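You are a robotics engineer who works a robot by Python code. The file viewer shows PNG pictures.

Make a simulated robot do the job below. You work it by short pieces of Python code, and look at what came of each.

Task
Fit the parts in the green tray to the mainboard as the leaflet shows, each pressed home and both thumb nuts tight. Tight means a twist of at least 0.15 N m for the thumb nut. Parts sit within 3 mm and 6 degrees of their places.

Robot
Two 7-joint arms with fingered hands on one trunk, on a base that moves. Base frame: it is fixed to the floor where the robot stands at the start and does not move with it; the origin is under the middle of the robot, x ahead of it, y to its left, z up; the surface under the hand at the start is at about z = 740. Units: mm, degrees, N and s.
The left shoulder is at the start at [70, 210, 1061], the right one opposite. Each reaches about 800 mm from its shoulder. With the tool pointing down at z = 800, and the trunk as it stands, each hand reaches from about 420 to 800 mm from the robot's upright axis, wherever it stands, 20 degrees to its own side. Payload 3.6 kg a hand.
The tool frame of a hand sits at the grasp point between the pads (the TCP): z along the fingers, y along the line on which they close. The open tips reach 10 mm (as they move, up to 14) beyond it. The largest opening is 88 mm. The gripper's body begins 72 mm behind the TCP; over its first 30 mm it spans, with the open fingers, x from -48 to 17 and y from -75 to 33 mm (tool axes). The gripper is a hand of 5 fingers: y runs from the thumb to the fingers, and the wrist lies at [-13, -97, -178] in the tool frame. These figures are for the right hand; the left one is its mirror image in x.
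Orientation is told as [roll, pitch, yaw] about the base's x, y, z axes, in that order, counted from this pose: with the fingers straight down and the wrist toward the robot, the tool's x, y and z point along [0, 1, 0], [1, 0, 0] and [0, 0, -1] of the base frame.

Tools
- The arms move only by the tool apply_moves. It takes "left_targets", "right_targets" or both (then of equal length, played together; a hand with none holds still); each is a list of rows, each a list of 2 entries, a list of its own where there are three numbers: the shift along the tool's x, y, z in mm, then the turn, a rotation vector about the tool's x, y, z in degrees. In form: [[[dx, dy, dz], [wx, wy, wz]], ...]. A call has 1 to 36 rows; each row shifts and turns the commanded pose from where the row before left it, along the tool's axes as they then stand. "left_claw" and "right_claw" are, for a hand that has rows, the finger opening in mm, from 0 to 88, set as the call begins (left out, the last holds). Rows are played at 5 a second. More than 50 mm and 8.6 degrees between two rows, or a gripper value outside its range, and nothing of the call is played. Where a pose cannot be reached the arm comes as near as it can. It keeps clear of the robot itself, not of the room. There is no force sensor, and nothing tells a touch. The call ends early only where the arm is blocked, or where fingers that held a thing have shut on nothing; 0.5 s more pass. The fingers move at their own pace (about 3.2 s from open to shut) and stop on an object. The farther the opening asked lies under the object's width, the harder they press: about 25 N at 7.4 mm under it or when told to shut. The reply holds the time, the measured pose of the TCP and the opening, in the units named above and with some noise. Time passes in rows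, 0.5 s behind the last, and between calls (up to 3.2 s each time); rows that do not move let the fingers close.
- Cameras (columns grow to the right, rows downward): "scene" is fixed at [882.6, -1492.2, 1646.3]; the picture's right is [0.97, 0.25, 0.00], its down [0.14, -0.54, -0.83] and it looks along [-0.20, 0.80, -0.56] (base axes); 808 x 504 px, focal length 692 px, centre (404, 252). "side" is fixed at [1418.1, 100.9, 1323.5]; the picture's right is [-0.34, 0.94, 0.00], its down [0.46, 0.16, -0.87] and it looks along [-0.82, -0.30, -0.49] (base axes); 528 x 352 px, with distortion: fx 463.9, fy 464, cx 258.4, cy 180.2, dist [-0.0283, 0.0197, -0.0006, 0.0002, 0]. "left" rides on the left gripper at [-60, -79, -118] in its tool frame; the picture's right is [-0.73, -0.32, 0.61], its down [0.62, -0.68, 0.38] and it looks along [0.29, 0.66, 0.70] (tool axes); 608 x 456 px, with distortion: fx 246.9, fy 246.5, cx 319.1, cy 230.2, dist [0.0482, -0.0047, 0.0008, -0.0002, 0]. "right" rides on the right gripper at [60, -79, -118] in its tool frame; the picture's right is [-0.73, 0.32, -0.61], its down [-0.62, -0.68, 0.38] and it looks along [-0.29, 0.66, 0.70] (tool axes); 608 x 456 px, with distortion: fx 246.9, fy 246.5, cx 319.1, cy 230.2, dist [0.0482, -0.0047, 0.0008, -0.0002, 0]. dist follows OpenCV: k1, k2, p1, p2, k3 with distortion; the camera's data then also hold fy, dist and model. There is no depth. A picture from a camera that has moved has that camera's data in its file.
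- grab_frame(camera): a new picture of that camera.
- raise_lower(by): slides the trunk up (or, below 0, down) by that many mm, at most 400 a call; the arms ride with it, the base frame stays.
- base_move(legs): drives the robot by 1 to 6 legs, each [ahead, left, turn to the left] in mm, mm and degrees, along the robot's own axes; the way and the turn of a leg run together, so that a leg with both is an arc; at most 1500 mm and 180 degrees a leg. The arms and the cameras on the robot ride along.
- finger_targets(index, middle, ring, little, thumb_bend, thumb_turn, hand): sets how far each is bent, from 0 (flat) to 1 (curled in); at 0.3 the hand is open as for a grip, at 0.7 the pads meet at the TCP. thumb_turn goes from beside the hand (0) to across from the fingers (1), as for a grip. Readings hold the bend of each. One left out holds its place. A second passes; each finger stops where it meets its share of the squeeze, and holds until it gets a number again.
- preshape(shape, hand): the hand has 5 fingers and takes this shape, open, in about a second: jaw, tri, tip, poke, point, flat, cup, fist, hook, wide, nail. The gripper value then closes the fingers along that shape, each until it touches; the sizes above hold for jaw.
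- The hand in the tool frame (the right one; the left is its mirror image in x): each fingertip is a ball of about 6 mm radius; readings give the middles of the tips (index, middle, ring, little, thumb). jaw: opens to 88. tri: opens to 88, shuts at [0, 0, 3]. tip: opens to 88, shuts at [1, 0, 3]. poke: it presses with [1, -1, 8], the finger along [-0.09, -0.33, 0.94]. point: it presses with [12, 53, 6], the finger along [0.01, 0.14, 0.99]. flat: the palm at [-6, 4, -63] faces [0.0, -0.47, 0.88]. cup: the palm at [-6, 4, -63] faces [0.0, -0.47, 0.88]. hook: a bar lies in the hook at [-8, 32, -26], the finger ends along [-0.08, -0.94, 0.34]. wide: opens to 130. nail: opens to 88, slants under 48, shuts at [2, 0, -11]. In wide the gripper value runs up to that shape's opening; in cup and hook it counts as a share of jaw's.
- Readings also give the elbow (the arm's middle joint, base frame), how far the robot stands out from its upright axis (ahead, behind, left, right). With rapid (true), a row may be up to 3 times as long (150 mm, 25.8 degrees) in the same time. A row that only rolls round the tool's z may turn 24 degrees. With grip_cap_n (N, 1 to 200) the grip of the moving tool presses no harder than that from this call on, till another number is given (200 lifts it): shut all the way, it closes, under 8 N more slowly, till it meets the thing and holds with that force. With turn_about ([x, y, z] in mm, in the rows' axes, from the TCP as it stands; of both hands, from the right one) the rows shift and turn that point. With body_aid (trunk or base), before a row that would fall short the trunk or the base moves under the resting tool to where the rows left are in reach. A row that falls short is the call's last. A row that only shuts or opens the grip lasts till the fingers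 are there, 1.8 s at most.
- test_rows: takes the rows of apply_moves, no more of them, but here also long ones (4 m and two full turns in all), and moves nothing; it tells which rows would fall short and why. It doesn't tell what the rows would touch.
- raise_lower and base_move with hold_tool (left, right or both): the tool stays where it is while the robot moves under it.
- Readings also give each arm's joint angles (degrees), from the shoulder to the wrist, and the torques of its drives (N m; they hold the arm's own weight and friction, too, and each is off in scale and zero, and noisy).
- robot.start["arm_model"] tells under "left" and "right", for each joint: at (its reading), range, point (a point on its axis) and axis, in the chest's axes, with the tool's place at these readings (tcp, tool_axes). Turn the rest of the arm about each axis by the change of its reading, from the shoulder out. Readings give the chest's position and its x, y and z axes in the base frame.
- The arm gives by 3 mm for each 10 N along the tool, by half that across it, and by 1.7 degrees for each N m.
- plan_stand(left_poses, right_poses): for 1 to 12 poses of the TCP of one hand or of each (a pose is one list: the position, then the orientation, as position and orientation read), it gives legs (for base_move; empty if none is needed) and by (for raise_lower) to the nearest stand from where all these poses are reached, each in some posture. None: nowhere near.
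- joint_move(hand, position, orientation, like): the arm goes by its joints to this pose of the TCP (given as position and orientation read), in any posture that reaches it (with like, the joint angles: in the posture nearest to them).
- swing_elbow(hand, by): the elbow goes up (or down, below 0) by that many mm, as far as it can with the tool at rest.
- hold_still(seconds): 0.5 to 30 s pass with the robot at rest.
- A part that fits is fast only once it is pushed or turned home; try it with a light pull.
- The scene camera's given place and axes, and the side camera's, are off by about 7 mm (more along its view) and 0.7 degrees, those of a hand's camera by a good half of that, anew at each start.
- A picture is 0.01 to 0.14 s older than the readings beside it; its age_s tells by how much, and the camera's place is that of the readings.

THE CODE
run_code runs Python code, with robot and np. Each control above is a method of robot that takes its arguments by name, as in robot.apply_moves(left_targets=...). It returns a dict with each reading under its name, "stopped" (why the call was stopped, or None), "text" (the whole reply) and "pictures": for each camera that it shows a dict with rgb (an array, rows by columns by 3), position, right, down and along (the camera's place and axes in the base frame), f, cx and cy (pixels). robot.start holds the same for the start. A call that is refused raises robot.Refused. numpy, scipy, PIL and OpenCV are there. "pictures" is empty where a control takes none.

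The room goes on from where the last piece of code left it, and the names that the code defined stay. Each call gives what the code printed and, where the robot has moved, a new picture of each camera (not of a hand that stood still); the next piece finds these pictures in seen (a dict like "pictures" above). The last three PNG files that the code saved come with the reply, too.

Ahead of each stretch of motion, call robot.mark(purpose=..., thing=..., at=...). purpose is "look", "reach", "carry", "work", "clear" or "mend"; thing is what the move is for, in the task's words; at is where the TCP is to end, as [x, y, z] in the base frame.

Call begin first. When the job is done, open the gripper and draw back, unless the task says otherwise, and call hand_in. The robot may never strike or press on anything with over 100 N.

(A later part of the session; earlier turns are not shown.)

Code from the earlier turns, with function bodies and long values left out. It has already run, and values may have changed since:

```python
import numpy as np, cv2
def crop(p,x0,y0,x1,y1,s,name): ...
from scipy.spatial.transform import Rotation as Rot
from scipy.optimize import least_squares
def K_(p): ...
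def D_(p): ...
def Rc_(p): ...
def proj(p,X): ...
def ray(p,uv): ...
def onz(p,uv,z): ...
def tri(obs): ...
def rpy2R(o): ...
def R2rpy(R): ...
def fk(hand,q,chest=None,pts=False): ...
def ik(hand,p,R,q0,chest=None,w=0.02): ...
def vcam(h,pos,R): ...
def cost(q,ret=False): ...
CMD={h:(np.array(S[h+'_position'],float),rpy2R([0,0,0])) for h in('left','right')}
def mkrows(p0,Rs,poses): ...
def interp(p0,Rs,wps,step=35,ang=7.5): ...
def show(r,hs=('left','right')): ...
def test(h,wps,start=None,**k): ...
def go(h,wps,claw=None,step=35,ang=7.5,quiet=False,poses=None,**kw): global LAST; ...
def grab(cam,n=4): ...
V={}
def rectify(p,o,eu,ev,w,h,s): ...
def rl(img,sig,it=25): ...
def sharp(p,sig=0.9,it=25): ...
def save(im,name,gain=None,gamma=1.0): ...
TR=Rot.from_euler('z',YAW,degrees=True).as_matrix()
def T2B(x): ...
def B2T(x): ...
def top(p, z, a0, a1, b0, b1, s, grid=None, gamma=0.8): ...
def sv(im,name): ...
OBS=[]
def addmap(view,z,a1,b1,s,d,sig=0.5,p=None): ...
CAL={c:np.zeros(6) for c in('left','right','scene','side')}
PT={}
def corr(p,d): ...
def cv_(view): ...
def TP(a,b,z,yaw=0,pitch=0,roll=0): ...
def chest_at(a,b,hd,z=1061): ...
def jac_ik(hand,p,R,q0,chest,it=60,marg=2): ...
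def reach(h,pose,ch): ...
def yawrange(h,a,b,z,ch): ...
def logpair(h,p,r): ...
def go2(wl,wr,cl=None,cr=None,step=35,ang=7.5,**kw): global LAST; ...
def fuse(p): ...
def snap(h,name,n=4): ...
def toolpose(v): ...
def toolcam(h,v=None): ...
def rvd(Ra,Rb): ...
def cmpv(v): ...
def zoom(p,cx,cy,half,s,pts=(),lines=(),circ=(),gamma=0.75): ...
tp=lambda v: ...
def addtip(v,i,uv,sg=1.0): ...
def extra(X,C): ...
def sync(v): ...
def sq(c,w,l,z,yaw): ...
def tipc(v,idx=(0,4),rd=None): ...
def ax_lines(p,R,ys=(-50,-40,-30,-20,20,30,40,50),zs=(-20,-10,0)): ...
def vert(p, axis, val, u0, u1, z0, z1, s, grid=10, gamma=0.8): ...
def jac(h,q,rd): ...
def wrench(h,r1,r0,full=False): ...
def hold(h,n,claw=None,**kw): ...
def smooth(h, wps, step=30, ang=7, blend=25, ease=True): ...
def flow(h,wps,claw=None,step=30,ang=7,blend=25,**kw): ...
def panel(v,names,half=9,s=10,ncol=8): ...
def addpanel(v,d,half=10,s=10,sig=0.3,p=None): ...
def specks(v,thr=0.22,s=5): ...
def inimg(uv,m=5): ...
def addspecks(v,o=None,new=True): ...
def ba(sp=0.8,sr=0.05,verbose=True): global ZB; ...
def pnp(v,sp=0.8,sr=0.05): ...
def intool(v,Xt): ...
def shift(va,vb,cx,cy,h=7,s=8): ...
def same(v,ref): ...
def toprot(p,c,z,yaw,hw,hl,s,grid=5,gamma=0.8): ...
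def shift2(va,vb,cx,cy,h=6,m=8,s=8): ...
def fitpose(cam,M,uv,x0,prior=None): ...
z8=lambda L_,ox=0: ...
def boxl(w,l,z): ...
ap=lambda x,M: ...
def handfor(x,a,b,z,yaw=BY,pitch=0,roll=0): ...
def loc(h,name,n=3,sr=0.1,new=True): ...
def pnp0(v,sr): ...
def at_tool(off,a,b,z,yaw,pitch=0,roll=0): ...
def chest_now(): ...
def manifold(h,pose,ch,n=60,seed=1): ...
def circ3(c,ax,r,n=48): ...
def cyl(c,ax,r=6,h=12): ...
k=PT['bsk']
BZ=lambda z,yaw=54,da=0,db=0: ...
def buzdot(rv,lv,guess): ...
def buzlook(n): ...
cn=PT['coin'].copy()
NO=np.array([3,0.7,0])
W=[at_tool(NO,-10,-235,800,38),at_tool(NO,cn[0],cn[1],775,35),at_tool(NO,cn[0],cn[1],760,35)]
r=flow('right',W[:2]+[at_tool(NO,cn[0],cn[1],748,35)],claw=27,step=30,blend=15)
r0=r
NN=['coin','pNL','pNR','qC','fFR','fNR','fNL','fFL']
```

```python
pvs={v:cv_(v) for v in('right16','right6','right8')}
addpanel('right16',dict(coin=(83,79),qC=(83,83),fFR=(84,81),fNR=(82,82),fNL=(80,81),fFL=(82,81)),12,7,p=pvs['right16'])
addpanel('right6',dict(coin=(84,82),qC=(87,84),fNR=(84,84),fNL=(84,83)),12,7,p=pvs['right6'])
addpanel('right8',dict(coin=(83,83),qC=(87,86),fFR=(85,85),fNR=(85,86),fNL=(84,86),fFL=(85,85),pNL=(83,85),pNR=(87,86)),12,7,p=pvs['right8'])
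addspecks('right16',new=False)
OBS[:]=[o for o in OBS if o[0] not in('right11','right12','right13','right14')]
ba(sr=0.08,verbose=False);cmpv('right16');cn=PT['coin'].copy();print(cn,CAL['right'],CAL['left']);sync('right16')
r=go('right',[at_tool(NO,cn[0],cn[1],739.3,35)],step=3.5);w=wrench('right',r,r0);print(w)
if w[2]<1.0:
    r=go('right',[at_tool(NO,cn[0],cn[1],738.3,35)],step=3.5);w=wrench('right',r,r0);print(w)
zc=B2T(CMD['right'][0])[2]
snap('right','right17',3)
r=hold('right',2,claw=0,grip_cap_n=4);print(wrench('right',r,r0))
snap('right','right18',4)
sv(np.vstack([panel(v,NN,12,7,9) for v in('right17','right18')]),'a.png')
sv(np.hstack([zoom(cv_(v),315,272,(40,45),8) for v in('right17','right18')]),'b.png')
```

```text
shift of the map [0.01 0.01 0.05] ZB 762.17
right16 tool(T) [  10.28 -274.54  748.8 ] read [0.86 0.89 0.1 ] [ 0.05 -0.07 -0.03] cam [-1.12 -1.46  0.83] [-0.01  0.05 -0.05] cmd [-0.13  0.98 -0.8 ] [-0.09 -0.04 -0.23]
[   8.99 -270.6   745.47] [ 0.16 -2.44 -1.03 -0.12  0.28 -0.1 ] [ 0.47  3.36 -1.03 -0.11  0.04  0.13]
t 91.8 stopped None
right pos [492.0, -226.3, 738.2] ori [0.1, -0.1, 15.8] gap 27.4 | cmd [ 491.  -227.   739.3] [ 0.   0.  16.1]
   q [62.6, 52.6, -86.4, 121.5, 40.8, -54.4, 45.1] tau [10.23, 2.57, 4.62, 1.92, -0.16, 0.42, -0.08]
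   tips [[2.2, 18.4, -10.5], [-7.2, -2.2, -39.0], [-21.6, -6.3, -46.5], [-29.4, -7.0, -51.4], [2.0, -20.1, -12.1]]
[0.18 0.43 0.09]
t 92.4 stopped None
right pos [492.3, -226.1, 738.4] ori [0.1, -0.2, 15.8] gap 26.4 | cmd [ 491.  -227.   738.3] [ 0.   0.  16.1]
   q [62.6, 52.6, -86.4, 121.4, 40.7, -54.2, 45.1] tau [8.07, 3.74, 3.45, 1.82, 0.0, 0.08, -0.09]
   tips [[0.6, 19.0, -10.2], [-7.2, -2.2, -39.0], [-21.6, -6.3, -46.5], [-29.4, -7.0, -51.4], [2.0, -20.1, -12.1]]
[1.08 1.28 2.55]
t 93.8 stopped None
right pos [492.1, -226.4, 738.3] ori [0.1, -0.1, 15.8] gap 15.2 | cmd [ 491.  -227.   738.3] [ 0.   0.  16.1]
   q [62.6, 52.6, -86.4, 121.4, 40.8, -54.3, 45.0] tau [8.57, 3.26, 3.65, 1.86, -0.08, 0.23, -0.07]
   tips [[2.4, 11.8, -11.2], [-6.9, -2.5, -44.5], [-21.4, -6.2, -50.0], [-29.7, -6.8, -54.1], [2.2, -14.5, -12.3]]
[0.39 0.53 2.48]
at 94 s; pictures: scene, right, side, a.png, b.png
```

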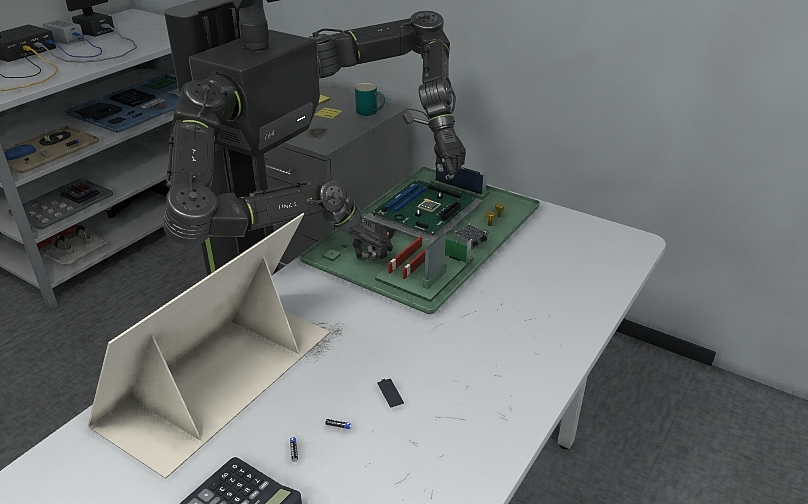

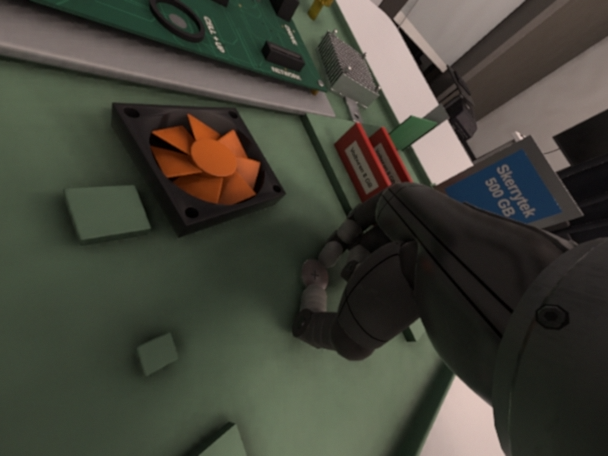

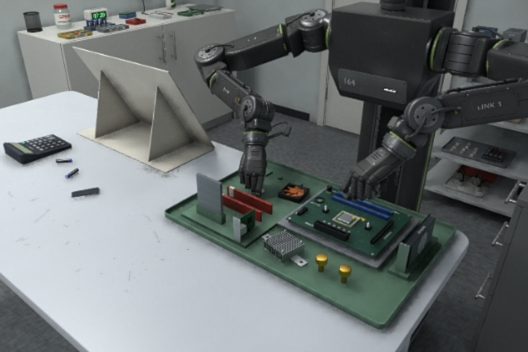

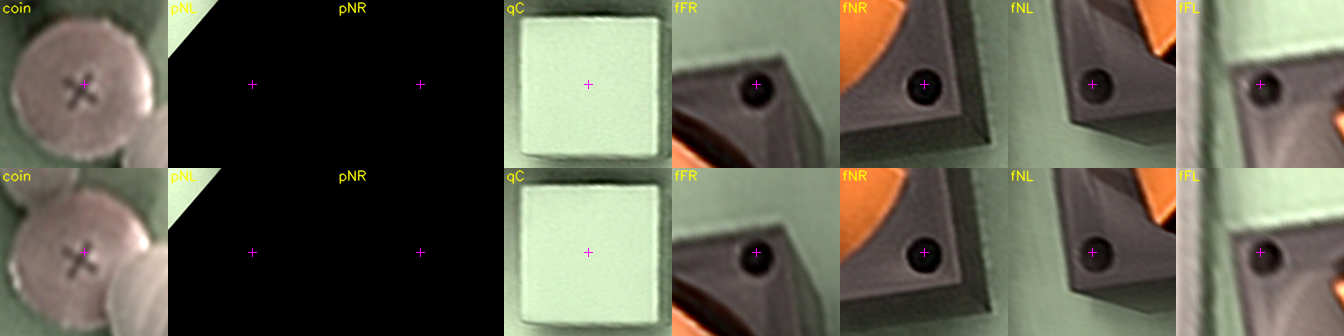

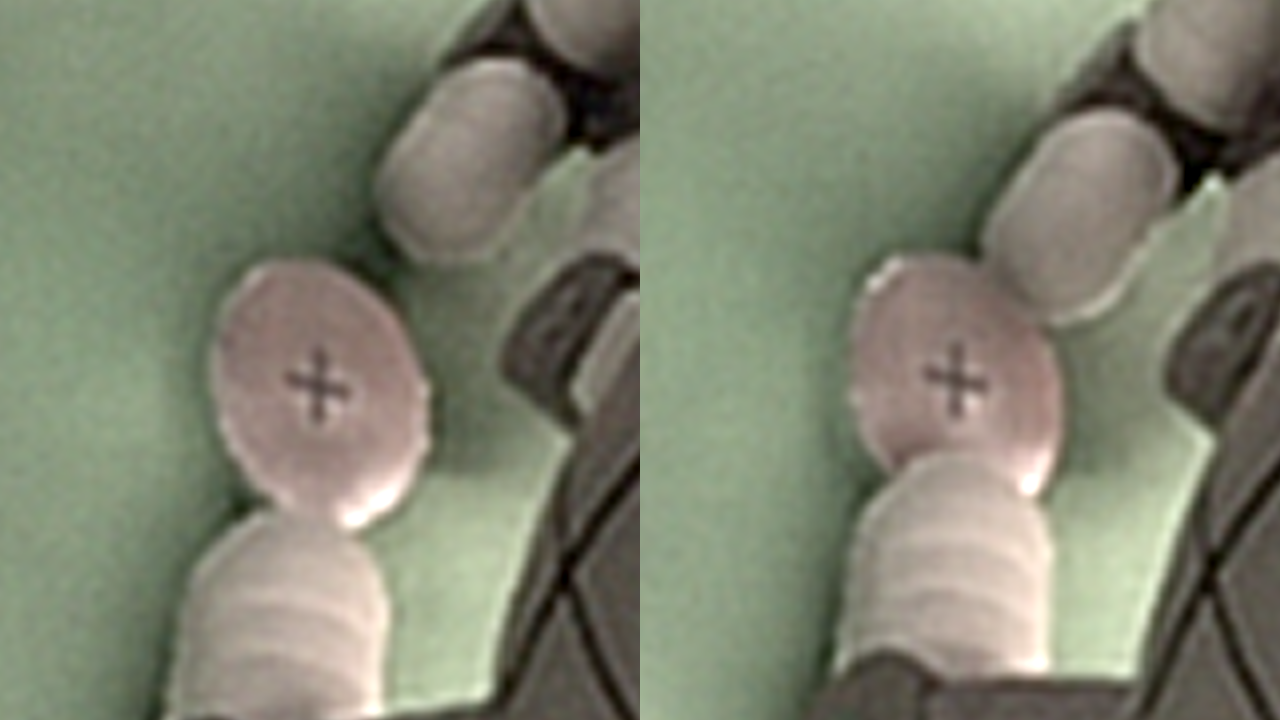

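```python
addpanel('right18',dict(qC=(86,86),fFR=(85,90),fNR=(84,87),fNL=(87,86),fFL=(89,89)),12,7);addspecks('right18',new=False);pnp('right18',sr=0.1)
uv18=np.array([275+315/8,227+380/8]);c18=B2T(onz(cv_('right18'),uv18,cn[2]));ct=intool('right18',c18);print(c18,ct)
robot.mark(purpose='carry',thing='coin cell',at=T2B([-20,-118,762]).round().tolist())
r=go('right',None,poses=[at_tool(NO,cn[0],cn[1],z,35) for z in(740,742,744.5,747,750,754)])
snap('right','right19',5)
print(shift2('right18','right19',*uv18,6,s=16))
sv(np.hstack([zoom(cv_(v),315,272,(30,32),11) for v in('right18','right19')]),'b.png')
```

```text
right18 pnp n 6 rms px 0.16
right18 tool(T) [  11.01 -273.12  739.36] read [-0.04  0.58 -1.06] [-0.01  0.01 -0.08] cam [-0.4  -0.63 -0.26] [-0.05  0.04  0.01] cmd [-0.87 -0.34 -1.06] [-0.15  0.03  0.22]
[   8.61 -270.07  745.47] [ 3.89 -0.22 -6.11]
t 95.4 stopped None
right pos [492.2, -226.2, 753.3] ori [0.0, 0.0, 15.8] gap 14.3 | cmd [ 491. -227.  754.] [ 0.   0.  16.1]
   q [64.0, 53.0, -85.5, 122.9, 42.8, -56.0, 44.7] tau [10.62, 3.24, 5.05, 2.53, -0.09, 0.38, -0.08]
   tips [[3.1, 12.1, -10.1], [-6.3, -2.6, -45.3], [-21.1, -5.2, -52.8], [-30.2, -5.6, -56.3], [3.1, -15.4, -12.2]]
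(array([-1.94, -1.06]), 0.931)
at 95 s; pictures: scene, right, side, b.png
```

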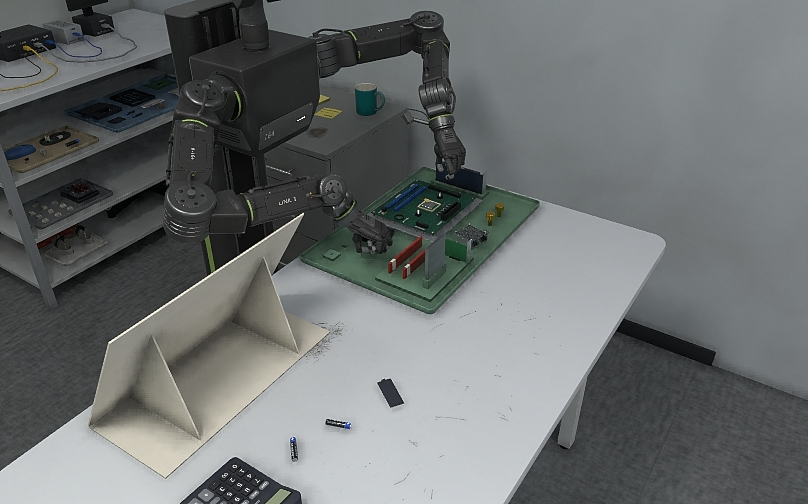

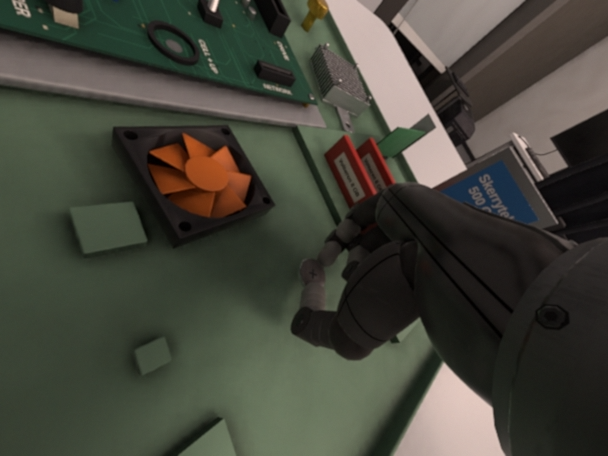

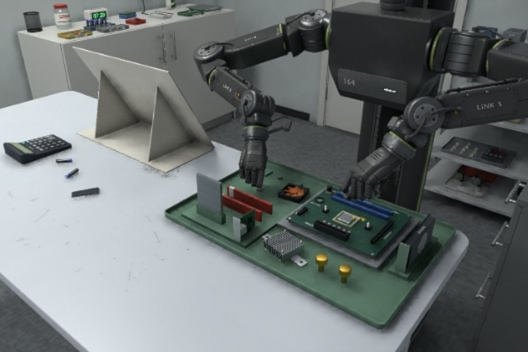

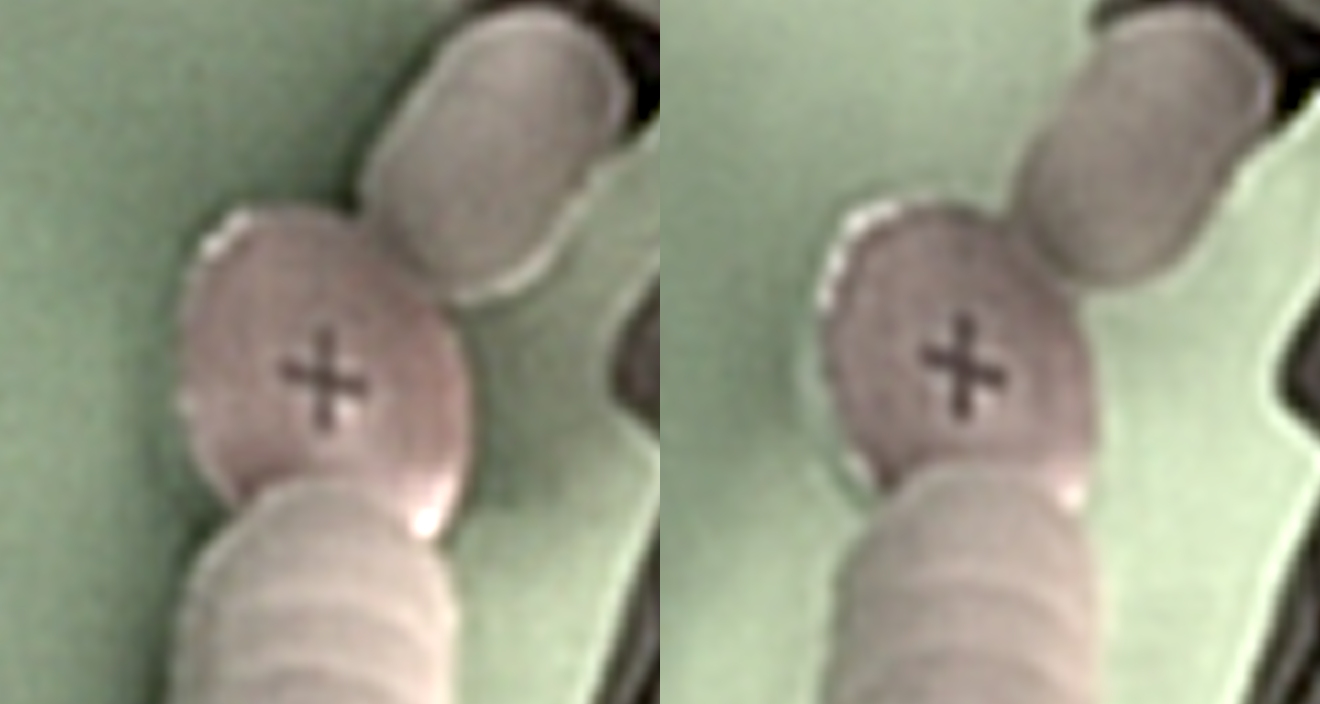

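```python
PT['ring']=np.array([-20.0,-118.6,764.4])
sv(np.hstack([panel(v,['ring'],14,12) for v in('left33','left26','left24','right8')]),'a.png')
ct=onz(toolcam('right'),uv18+[-1.94,-1.06],-5.3);print(ct)
r=flow('right',[at_tool(ct,0,-240,790,35),at_tool(ct,-17,-140,792,33),at_tool(ct,-20,-118.6,784,33),at_tool(ct,-20,-118.6,772,33)],step=24,blend=12);r0=r
loc('right','right20',6);snap('left','Lright20',4);same('Lright20','left33')
print(shift2('right18','right20',*uv18,6,s=16))
c=T2B([-20,-118.6,768])
sv(np.hstack([zoom(cv_('right20'),310,275,(28,28),12),zoom(cv_('Lright20'),*proj(cv_('left33'),c)[0].round(),28,12)]),'b.png');print(proj(cv_('left33'),c)[0].round())
```

```text
[ 4.95  0.07 -5.3 ]
t 97.9 stopped None
right pos [514.9, -75.9, 765.9] ori [0.1, 0.0, 13.7] gap 14.3 | cmd [513.8 -75.5 766.7] [ 0.   0.  14.1]
   q [74.6, 24.7, -96.6, 118.1, 36.5, -70.1, 70.3] tau [11.66, 0.97, 4.99, 2.23, -0.35, 0.34, -0.04]
   tips [[3.1, 12.1, -10.1], [-6.3, -2.6, -45.3], [-21.1, -5.2, -52.8], [-30.2, -5.6, -56.3], [3.1, -15.4, -12.2]]
right20 pnp n 36 rms px 0.11
right20 tool(T) [ -16.79 -121.43  766.44] read [ 0.59 -1.34 -0.54] [ 0.07  0.14 -0.1 ] cam [-1.13 -1.37  0.02] [-0.05  0.07 -0.05] cmd [-0.57 -1.35  0.26] [-0.02  0.08  0.3 ]
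(array([-2.  , -1.19]), 0.898)
[500. 154.]
at 98 s; pictures: scene, right, side, a.png, b.png
```

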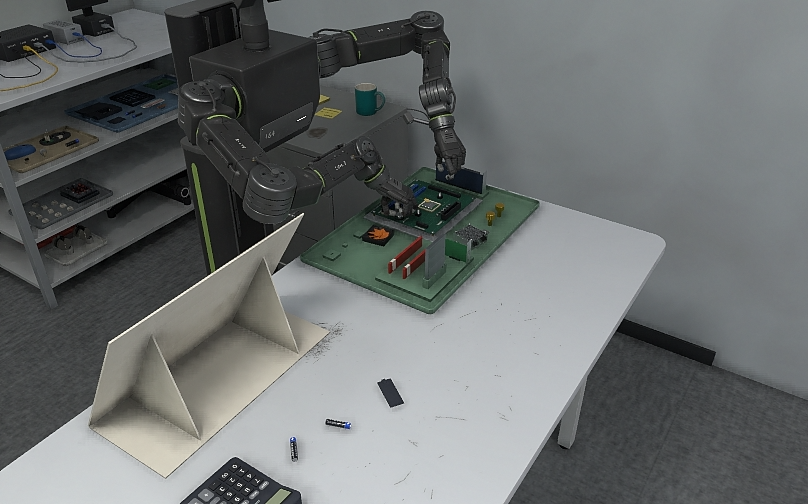

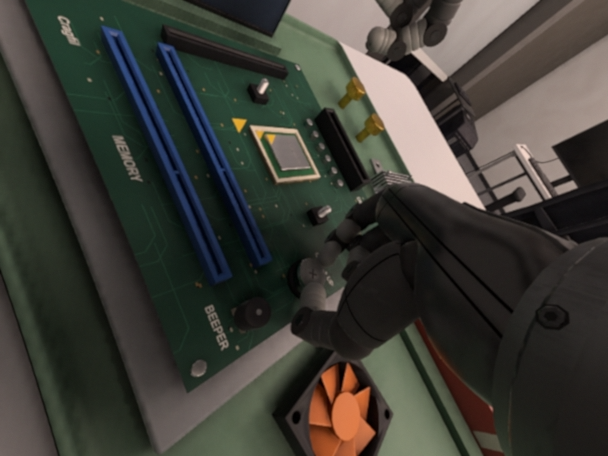

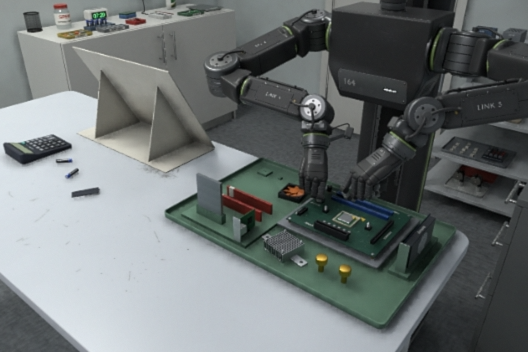

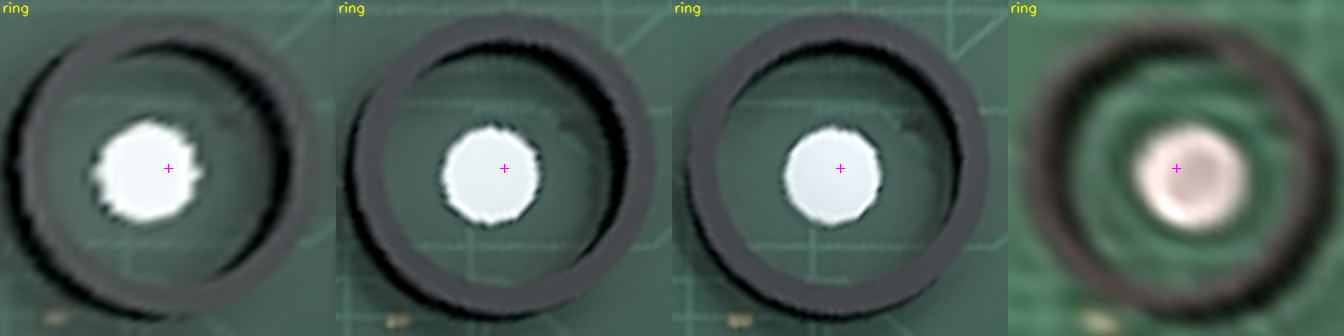

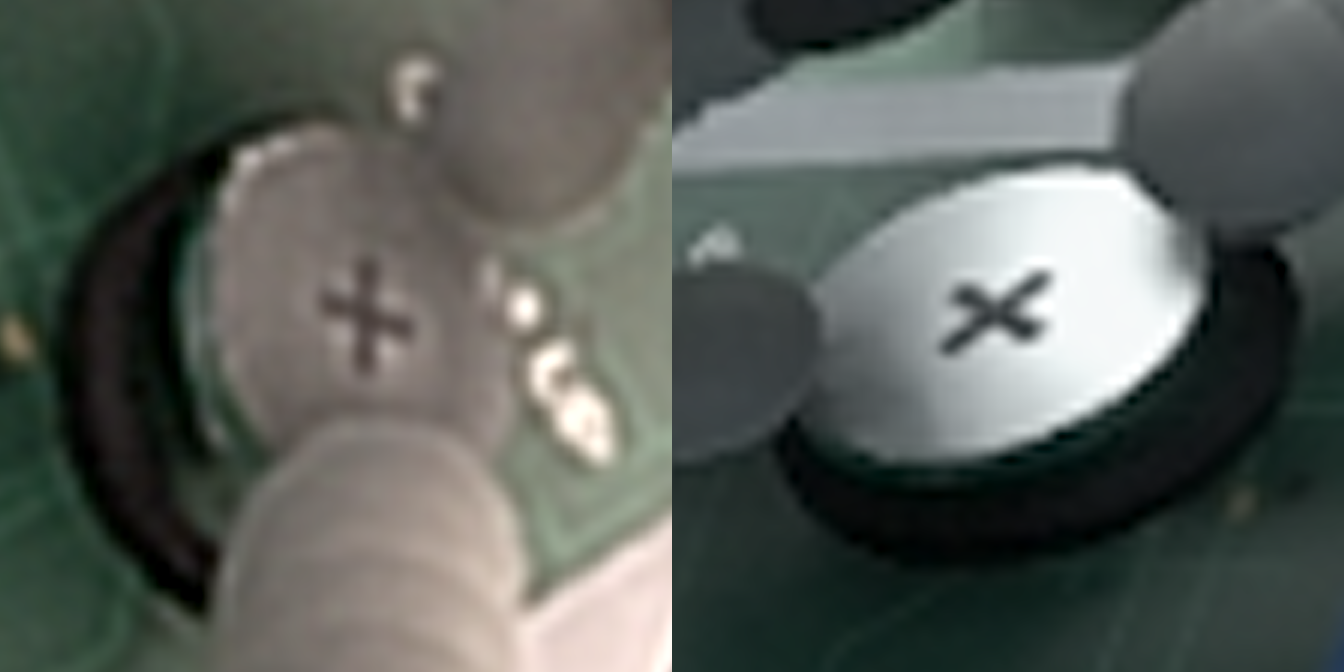

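```python
RING=np.array([-19.65,-118.5,764.6])
Xc,e=tri([(cv_('right20'),(312.58,273.42)),(cv_('Lright20'),(499,152.08))]);print(B2T(Xc),e);ct=intool('right20',B2T(Xc));print(ct)
EL=[((x-672)/12+472,y/12+126) for x,y in[(1090,166),(1000,172),(900,205),(830,262),(803,385),(830,440),(900,463),(1000,455),(1100,408),(1170,345),(1203,280)]]
ER=[(x/12+282,y/12+247) for x,y in[(330,135),(260,160),(222,220),(212,290),(225,360),(255,425),(505,440),(515,390),(510,335)]]
def fcirc(x,sets):
    n=TR@np.array([x[0],x[1],1]);n/=np.linalg.norm(n);out=[]
    for p,E,wt in sets:
        for uv in E:
            d=ray(p,uv);c=Xc-x[3]*n;X=p['position']+d*((c-p['position'])@n)/(d@n);out.append(wt*(np.linalg.norm(X-c)-x[2]))
    return np.array(out)
rr=least_squares(fcirc,[0,0,10,0.3],args=([(cv_('Lright20'),EL,1),(cv_('right20'),ER,0.5)],));print(np.degrees(rr.x[:2]),rr.x[2:],rr.fun.round(2))
nc=TR@np.array([rr.x[0],rr.x[1],1]);nc/=np.linalg.norm(nc);print('normal in tool',toolpose('right20')[1].T@nc)
```

```text
[ -19.86 -117.2   772.31] [array([-0.1, -0. ]), array([-0.1, -0.1])]
[ 5.22 -0.29 -5.87]
[3.42 5.07] [ 9.56 -0.24] [-0.37 -0.27  0.38  0.48 -0.12  0.46  0.32  0.14 -0.24 -0.31 -0.22  0.05
 -0.11 -0.2  -0.12  0.02  0.21 -0.01 -0.11 -0.22]
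normal in tool [ 0.04  0.1  -0.99]
at 98 s; pictures: none, as the robot has not moved
```

```python
sync('right20');Rn=CMD['right'][1]
ax=np.cross(nc,[0,0,1]);Rl_=Rot.from_rotvec(0.8*ax).as_matrix()@Rn
CN=lambda z,da=0,db=0:(T2B([RING[0]+da,RING[1]+db,z])-Rl_@ct,Rl_)
r=go('right',[CN(771),CN(768.3)],step=1.5,ang=2.5);print(wrench('right',r,r0))
def coinlook(n):
    loc('right',n,5);snap('left','L'+n,3);same('L'+n,'left33');p,R=toolpose(n);g=p+R@ct;obs=[]
    for v,v0,uv0 in((n,'right20',(312.58,273.42)),('L'+n,'Lright20',(499,152.08))):
        uv=proj(cv_(v),g)[0];s=8;hp=lambda im:(lambda x:x-cv2.GaussianBlur(x,(0,0),14))(im.astype(np.float32).mean(2))
        A_=hp(zoom(V[v0],*uv0,6,s,gamma=1));B_=hp(zoom(V[v],*uv,13,s,gamma=1));M=cv2.matchTemplate(B_,A_,cv2.TM_CCOEFF_NORMED);y,x=np.unravel_index(M.argmax(),M.shape);obs.append((cv_(v),uv+np.array([x,y])/s-7))
    X,e=tri(obs);print('coin',B2T(X),'off',B2T(X)-RING,e,'in tool',intool(n,B2T(X)))
    sv(np.hstack([zoom(cv_(n),310,275,(28,28),11),zoom(cv_('L'+n),500,154,28,11,gamma=0.55)]),'b.png');return B2T(X)
X=coinlook('right21')
```

```text
t 99.0 stopped None
right pos [515.1, -75.6, 763.3] ori [1.7, -4.5, 13.7] gap 14.3 | cmd [515.  -75.4 762.3] [ 1.9 -4.5 13.7]
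   q [72.0, 27.0, -96.7, 120.0, 29.7, -67.4, 72.6] tau [11.57, 1.33, 4.98, 1.62, -0.49, 0.31, -0.04]
   tips [[3.1, 12.1, -10.1], [-6.3, -2.6, -45.3], [-21.1, -5.2, -52.8], [-30.2, -5.6, -56.3], [3.1, -15.4, -12.2]]
[-1.5  -0.67  1.23]
right21 pnp n 31 rms px 0.15
right21 tool(T) [ -16.32 -122.07  762.97] read [ 0.2  -0.35  0.33] [ 0.12  0.03 -0.04] cam [ 0.73 -0.94  0.52] [-0.13  0.09  0.04] cmd [ 0.02 -0.25 -0.67] [ 0.31  0.1  -0.  ]
coin [ -19.84 -118.18  769.  ] off [-0.19  0.32  4.4 ] [array([-0., -0.]), array([-0., -0.])] in tool [ 5.34 -0.39 -5.94]
at 99 s; pictures: scene, right, side, b.png
```

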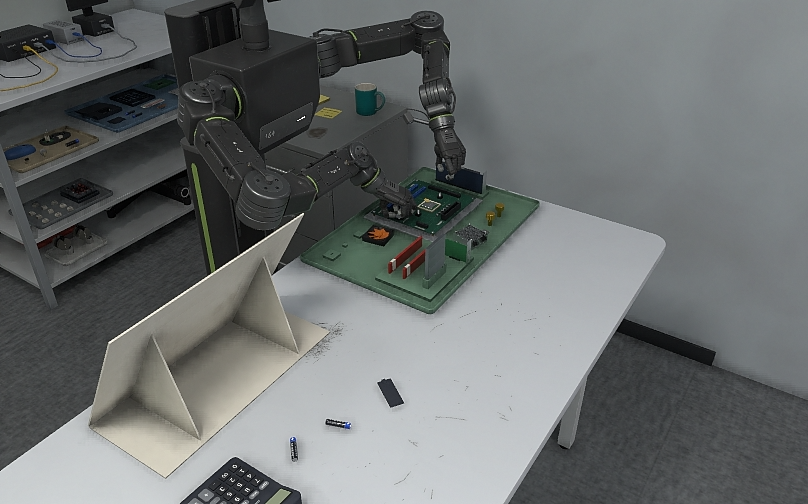

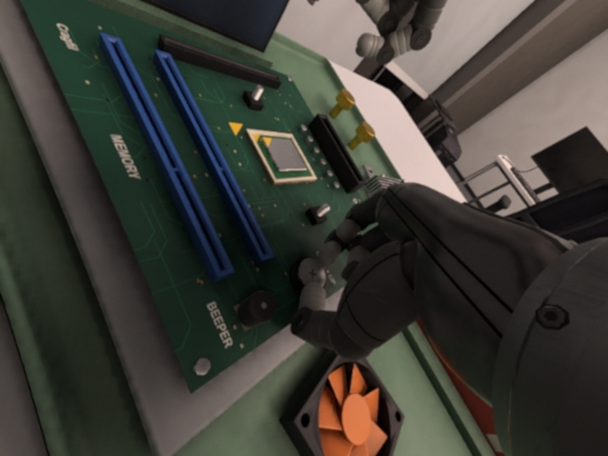

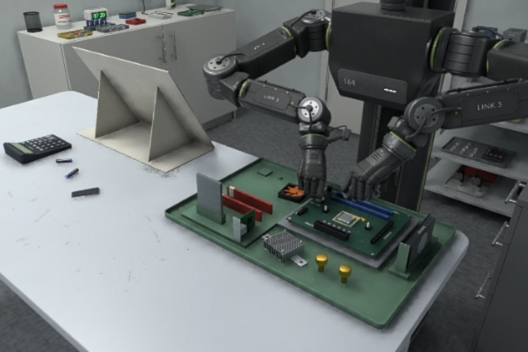

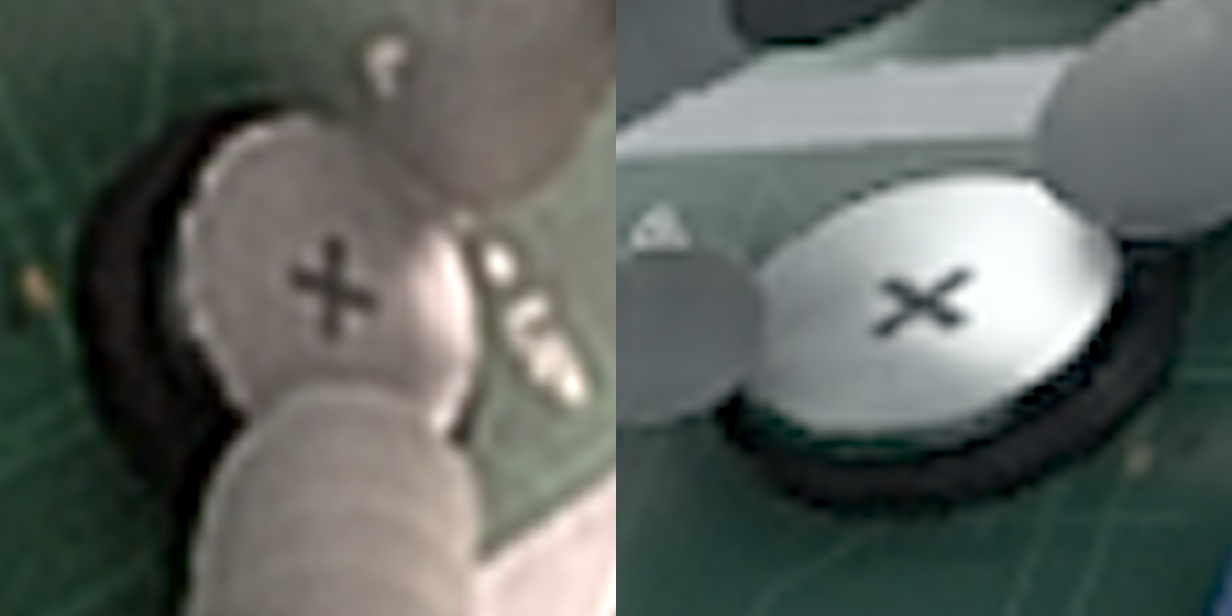

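```python
r=go('right',None,poses=[CN(767.4,0.2,-0.3),CN(766.5,0.2,-0.3),CN(765.6,0.2,-0.3)]);print(wrench('right',r,r0))
X=coinlook('right22')
```

```text
t 100.1 stopped None
right pos [513.9, -75.6, 762.4] ori [1.7, -4.5, 13.7] gap 15.0 | cmd [515.1 -75.8 759.6] [ 1.9 -4.5 13.7]
   q [71.8, 27.0, -96.8, 119.9, 29.5, -67.3, 72.5] tau [10.1, 1.46, 2.89, 0.68, 0.05, -0.29, -0.14]
   tips [[2.2, 12.4, -10.8], [-7.2, -3.1, -45.5], [-21.1, -5.2, -52.8], [-30.9, -5.7, -57.2], [2.0, -14.7, -12.8]]
[-1.27  1.26  6.07]
right22 pnp n 31 rms px 0.12
right22 tool(T) [ -16.66 -121.97  761.95] read [-0.59 -0.83  0.45] [ 0.1   0.09 -0.05] cam [-0.92 -0.77 -0.12] [-0.   -0.01  0.05] cmd [ 0.56 -0.64 -2.35] [ 0.29  0.15 -0.01]
coin [ -19.77 -118.31  768.09] off [-0.12  0.19  3.49] [array([0.2, 0. ]), array([0.1, 0.2])] in tool [ 4.93 -0.15 -6.04]
at 100 s; pictures: scene, side, b.png
```

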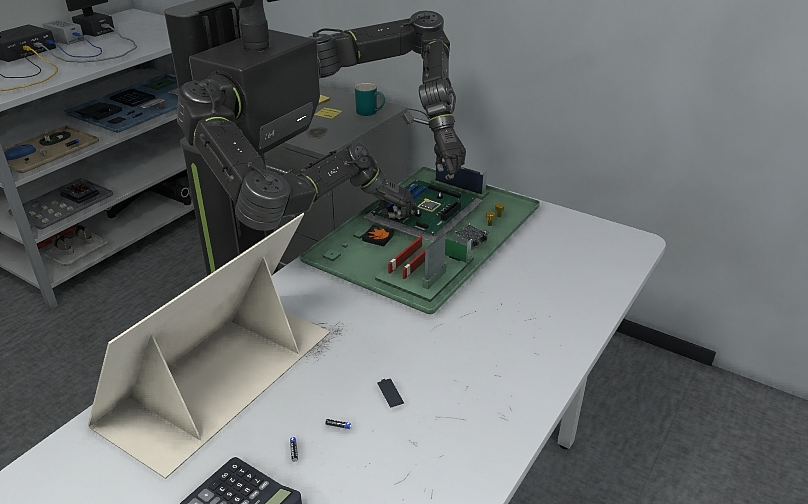

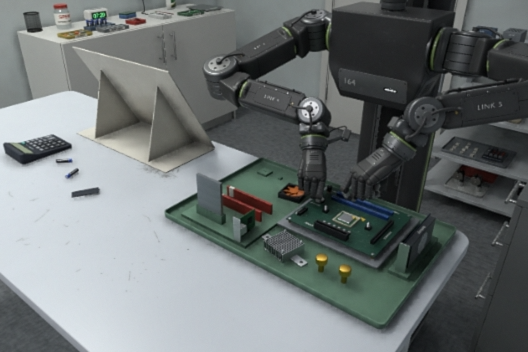

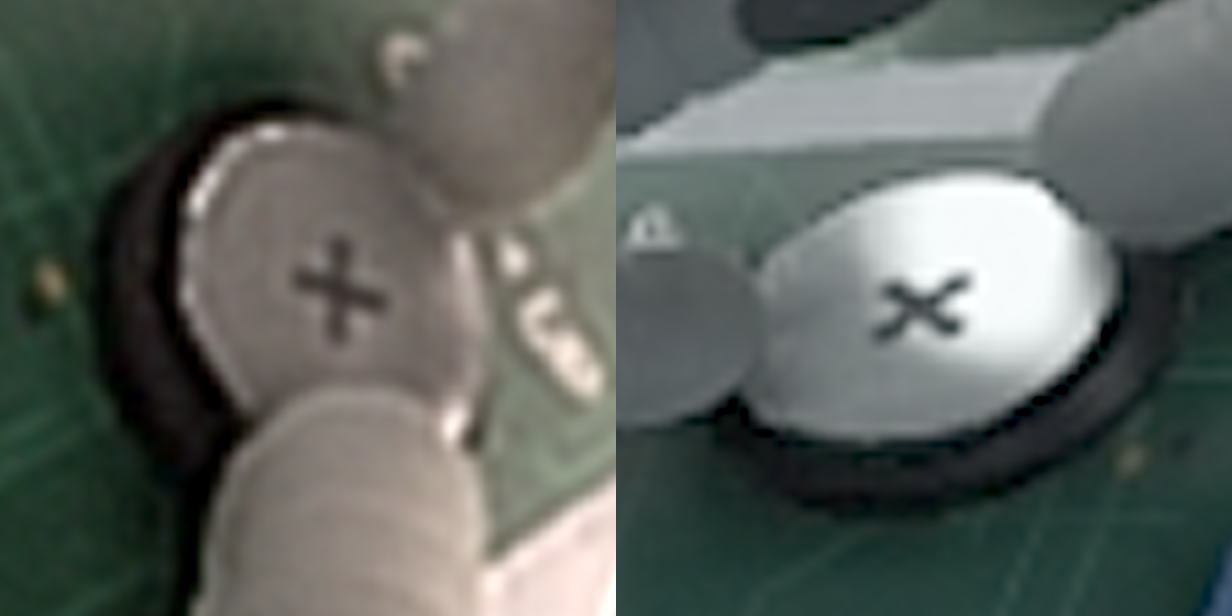

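```python
r=go('right',None,poses=[CN(767.3,0.25,-0.4)],quiet=True)
r=hold('right',2,claw=20);print(wrench('right',r,r0))
X=coinlook('right23')
```

```text
t 101.7 stopped None
right pos [515.6, -76.8, 762.8] ori [1.7, -4.5, 13.7] gap 20.7 | cmd [515.1 -75.9 761.3] [ 1.9 -4.5 13.7]
   q [71.8, 27.2, -96.7, 119.9, 29.5, -67.3, 72.5] tau [10.69, 0.68, 4.45, 1.79, -0.23, 0.19, -0.08]
   tips [[1.6, 15.0, -9.9], [-7.2, -3.1, -45.5], [-21.1, -5.2, -52.8], [-30.9, -5.7, -57.2], [1.9, -17.5, -11.8]]
[-0.41  0.01  2.02]
right23 pnp n 33 rms px 0.13
right23 tool(T) [ -16.05 -122.94  761.7 ] read [ 0.8  -0.45  1.1 ] [ 0.14  0.02 -0.01] cam [-0.6   0.5   0.26] [-0.08  0.    0.05] cmd [ 0.    0.22 -0.39] [0.33 0.09 0.03]
coin [ -20.39 -118.02  767.41] off [-0.74  0.48  2.81] [array([-0.1, -0. ]), array([-0., -0.])] in tool [ 6.64 -0.56 -5.6 ]
at 102 s; pictures: scene, right, side, b.png
```

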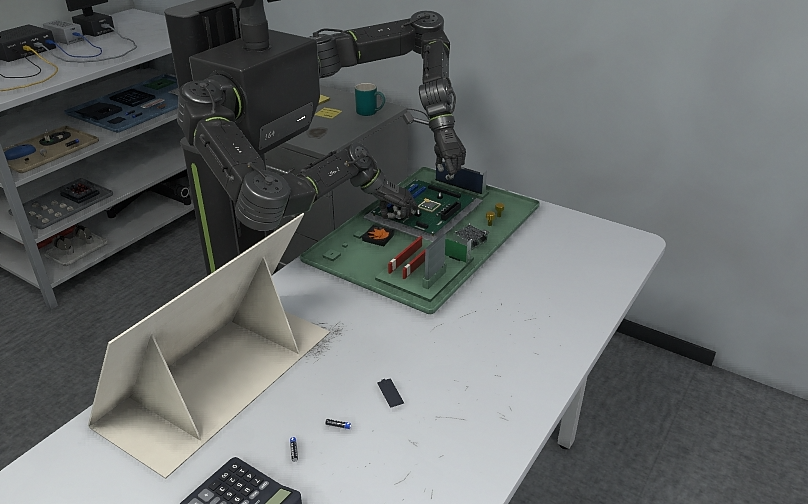

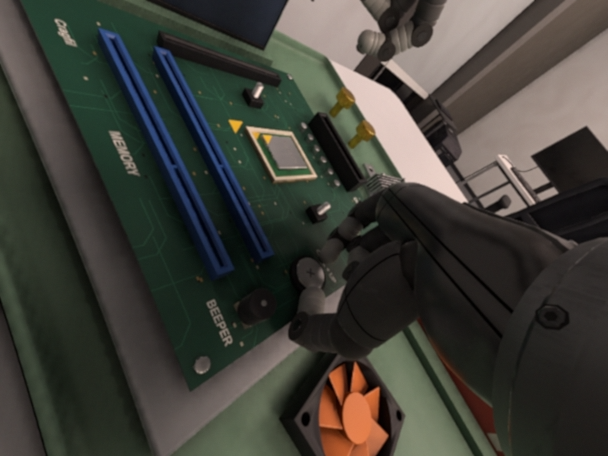

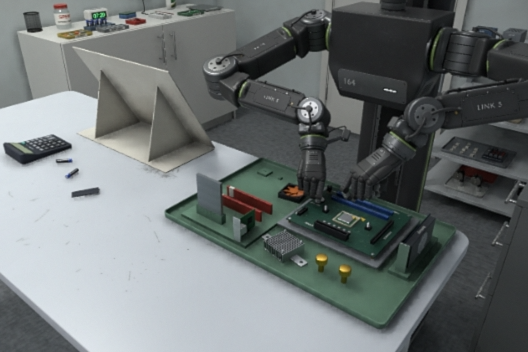

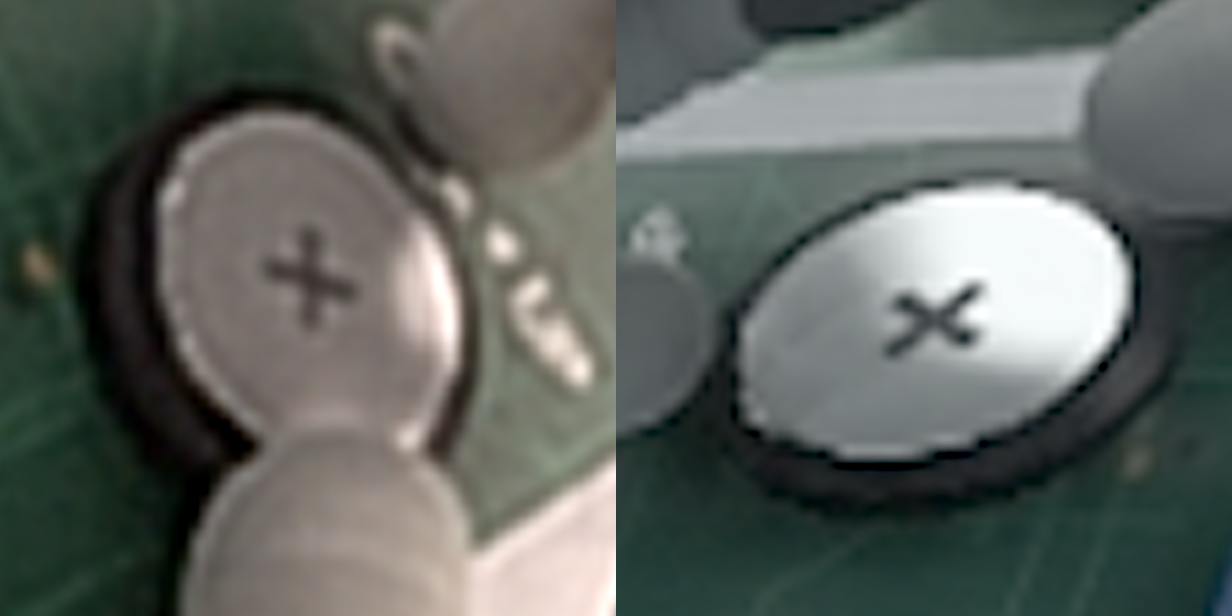

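```python
for v in('Lright22','Lright23'):
    addspecks(v,new=False);pnp(v,sp=2,sr=0.3)
Xc,e=tri([(cv_('right23'),(282+312/11,247+279/11)),(cv_('Lright23'),(472+(933-616)/11,126+319/11))]);print(B2T(Xc),B2T(Xc)-RING,e)
EL=[((x-616)/11+472,y/11+126) for x,y in[(1000,185),(900,198),(820,238),(760,305),(740,380),(790,438),(880,457),(970,446),(1060,398),(1120,330),(1131,270),(1090,208)]]
ER=[(x/11+282,y/11+247) for x,y in[(270,108),(200,135),(163,200),(162,290),(195,370),(235,415),(440,400),(461,330),(440,240),(390,175),(330,125)]]
rr=least_squares(fcirc,[0,0,10,0.3],args=([(cv_('Lright23'),EL,1),(cv_('right23'),ER,1)],));print(np.degrees(rr.x[:2]),rr.x[2:],rr.fun.round(2))
PT['ring']=RING.copy()
sv(np.hstack([panel(v,['ring'],16,14) for v in('left33','Lright23','right23')]),'a.png')
```

```text
Lright22 pnp n 29 rms px 0.09
Lright22 tool(T) [ 30.39  10.36 835.19] read [ 0.86  0.23 -0.79] [-0.12 -0.13  0.04] cam [-0.54 -0.95  0.72] [-0.04 -0.08 -0.04] cmd [-0.39 -0.36 -0.19] [-0.1  -0.27 -0.16]
Lright23 pnp n 28 rms px 0.08
Lright23 tool(T) [ 30.71  10.17 835.26] read [ 0.8   0.3  -0.76] [-0.15 -0.13  0.04] cam [-0.48 -0.94  0.75] [-0.06 -0.06 -0.03] cmd [-0.71 -0.17 -0.26] [-0.12 -0.27 -0.16]
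[ -19.94 -117.93  767.  ] [-0.29  0.57  2.4 ] [array([-0.1, -0. ]), array([-0., -0.])]
[-0.59  2.47] [9.95 0.06] [-0.17  0.07  0.11 -0.02  0.42  0.27  0.06  0.18 -0.11 -0.18 -0.21 -0.13
  0.16 -0.13 -0.3  -0.15  0.08  0.09 -0.13  0.19  0.15 -0.3   0.05]
at 102 s; pictures: a.png
```

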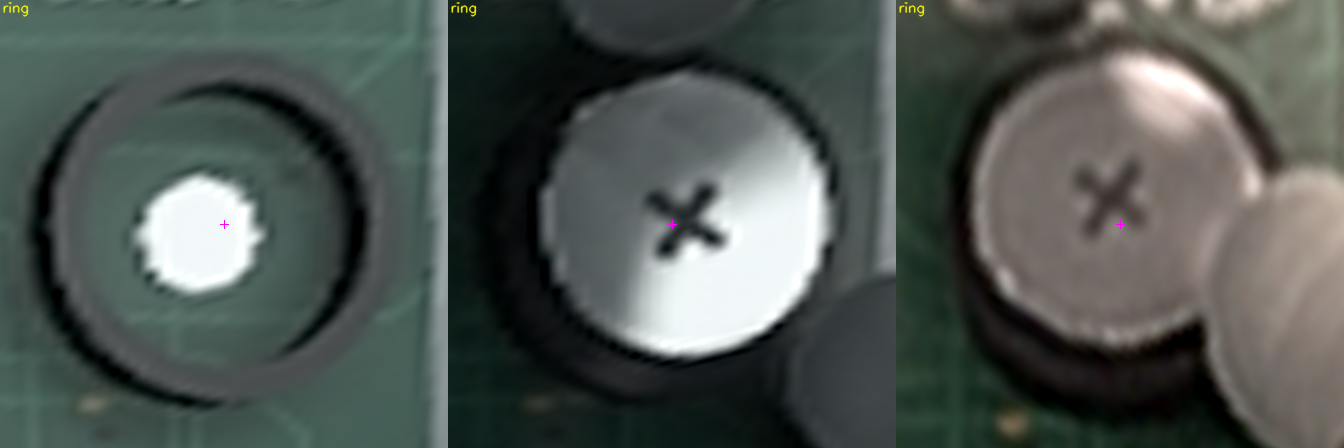

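```python
robot.mark(purpose='work',thing='coin cell',at=T2B([RING[0],RING[1],761]).round().tolist())
PO=np.array([3.3,-1.3,-2.5]);Rp=Rot.from_rotvec(0.5*ax).as_matrix()@Rn
CP=lambda z:(T2B([RING[0],RING[1]+0.2,z])-Rp@PO,Rp)
r=go('right',None,poses=[CN(770.5,0.25,-0.4),CN(774,0.25,-0.4)],quiet=True)
r=go('right',None,poses=[CP(771)]*3,claw=0,grip_cap_n=10);r0=r
r=go('right',None,poses=[CP(z) for z in(769,767,765,763,761)]);print(wrench('right',r,r0))
loc('right','right24',5);loc('left','Lright24',3,sr=0.2,new=False)
sv(np.hstack([panel(v,['ring'],16,12) for v in('Lright23','Lright24','right23','right24')]),'a.png')
```

```text
t 104.0 stopped None
right pos [514.9, -75.1, 767.4] ori [1.0, -2.8, 13.7] gap 0.0 | cmd [515.2 -73.4 768.5] [ 1.2 -2.9 13.8]
   q [73.1, 26.0, -96.0, 119.5, 32.9, -69.0, 71.4] tau [12.0, 0.66, 4.99, 2.15, -0.34, 0.28, -0.02]
   tips [[2.6, 3.9, -10.2], [-6.9, -2.9, -39.9], [-21.2, -6.0, -46.9], [-29.4, -7.4, -51.4], [2.2, -7.2, -10.1]]
t 105.6 stopped None
right pos [514.8, -74.7, 762.0] ori [1.1, -2.9, 13.8] gap 0.0 | cmd [515.2 -73.4 758.5] [ 1.2 -2.9 13.8]
   q [72.2, 25.9, -96.4, 118.8, 31.9, -68.3, 71.4] tau [10.09, 0.88, 2.86, 0.79, -0.02, 0.0, -0.11]
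   tips [[3.1, 2.0, -11.0], [-6.7, -3.2, -48.1], [-20.8, -3.8, -54.4], [-30.9, -4.9, -59.0], [0.3, -6.4, -11.2]]
[-1.67 -0.84  7.02]
right24 pnp n 31 rms px 0.12
right24 tool(T) [ -17.18 -120.23  761.62] read [ 0.49 -1.44  0.38] [ 0.03 -0.07 -0.02] cam [-0.45 -1.94  0.64] [-0.07 -0.   -0.03] cmd [ 0.48 -0.04 -3.12] [ 0.08 -0.01 -0.05]
Lright24 pnp n 31 rms px 0.08
Lright24 tool(T) [ 30.28  10.02 835.27] read [ 0.85  0.32 -0.77] [-0.13 -0.1   0.05] cam [-0.51 -0.94  0.75] [-0.04 -0.06 -0.03] cmd [-0.28 -0.02 -0.27] [-0.11 -0.24 -0.15]
at 106 s; pictures: scene, right, side, a.png
```

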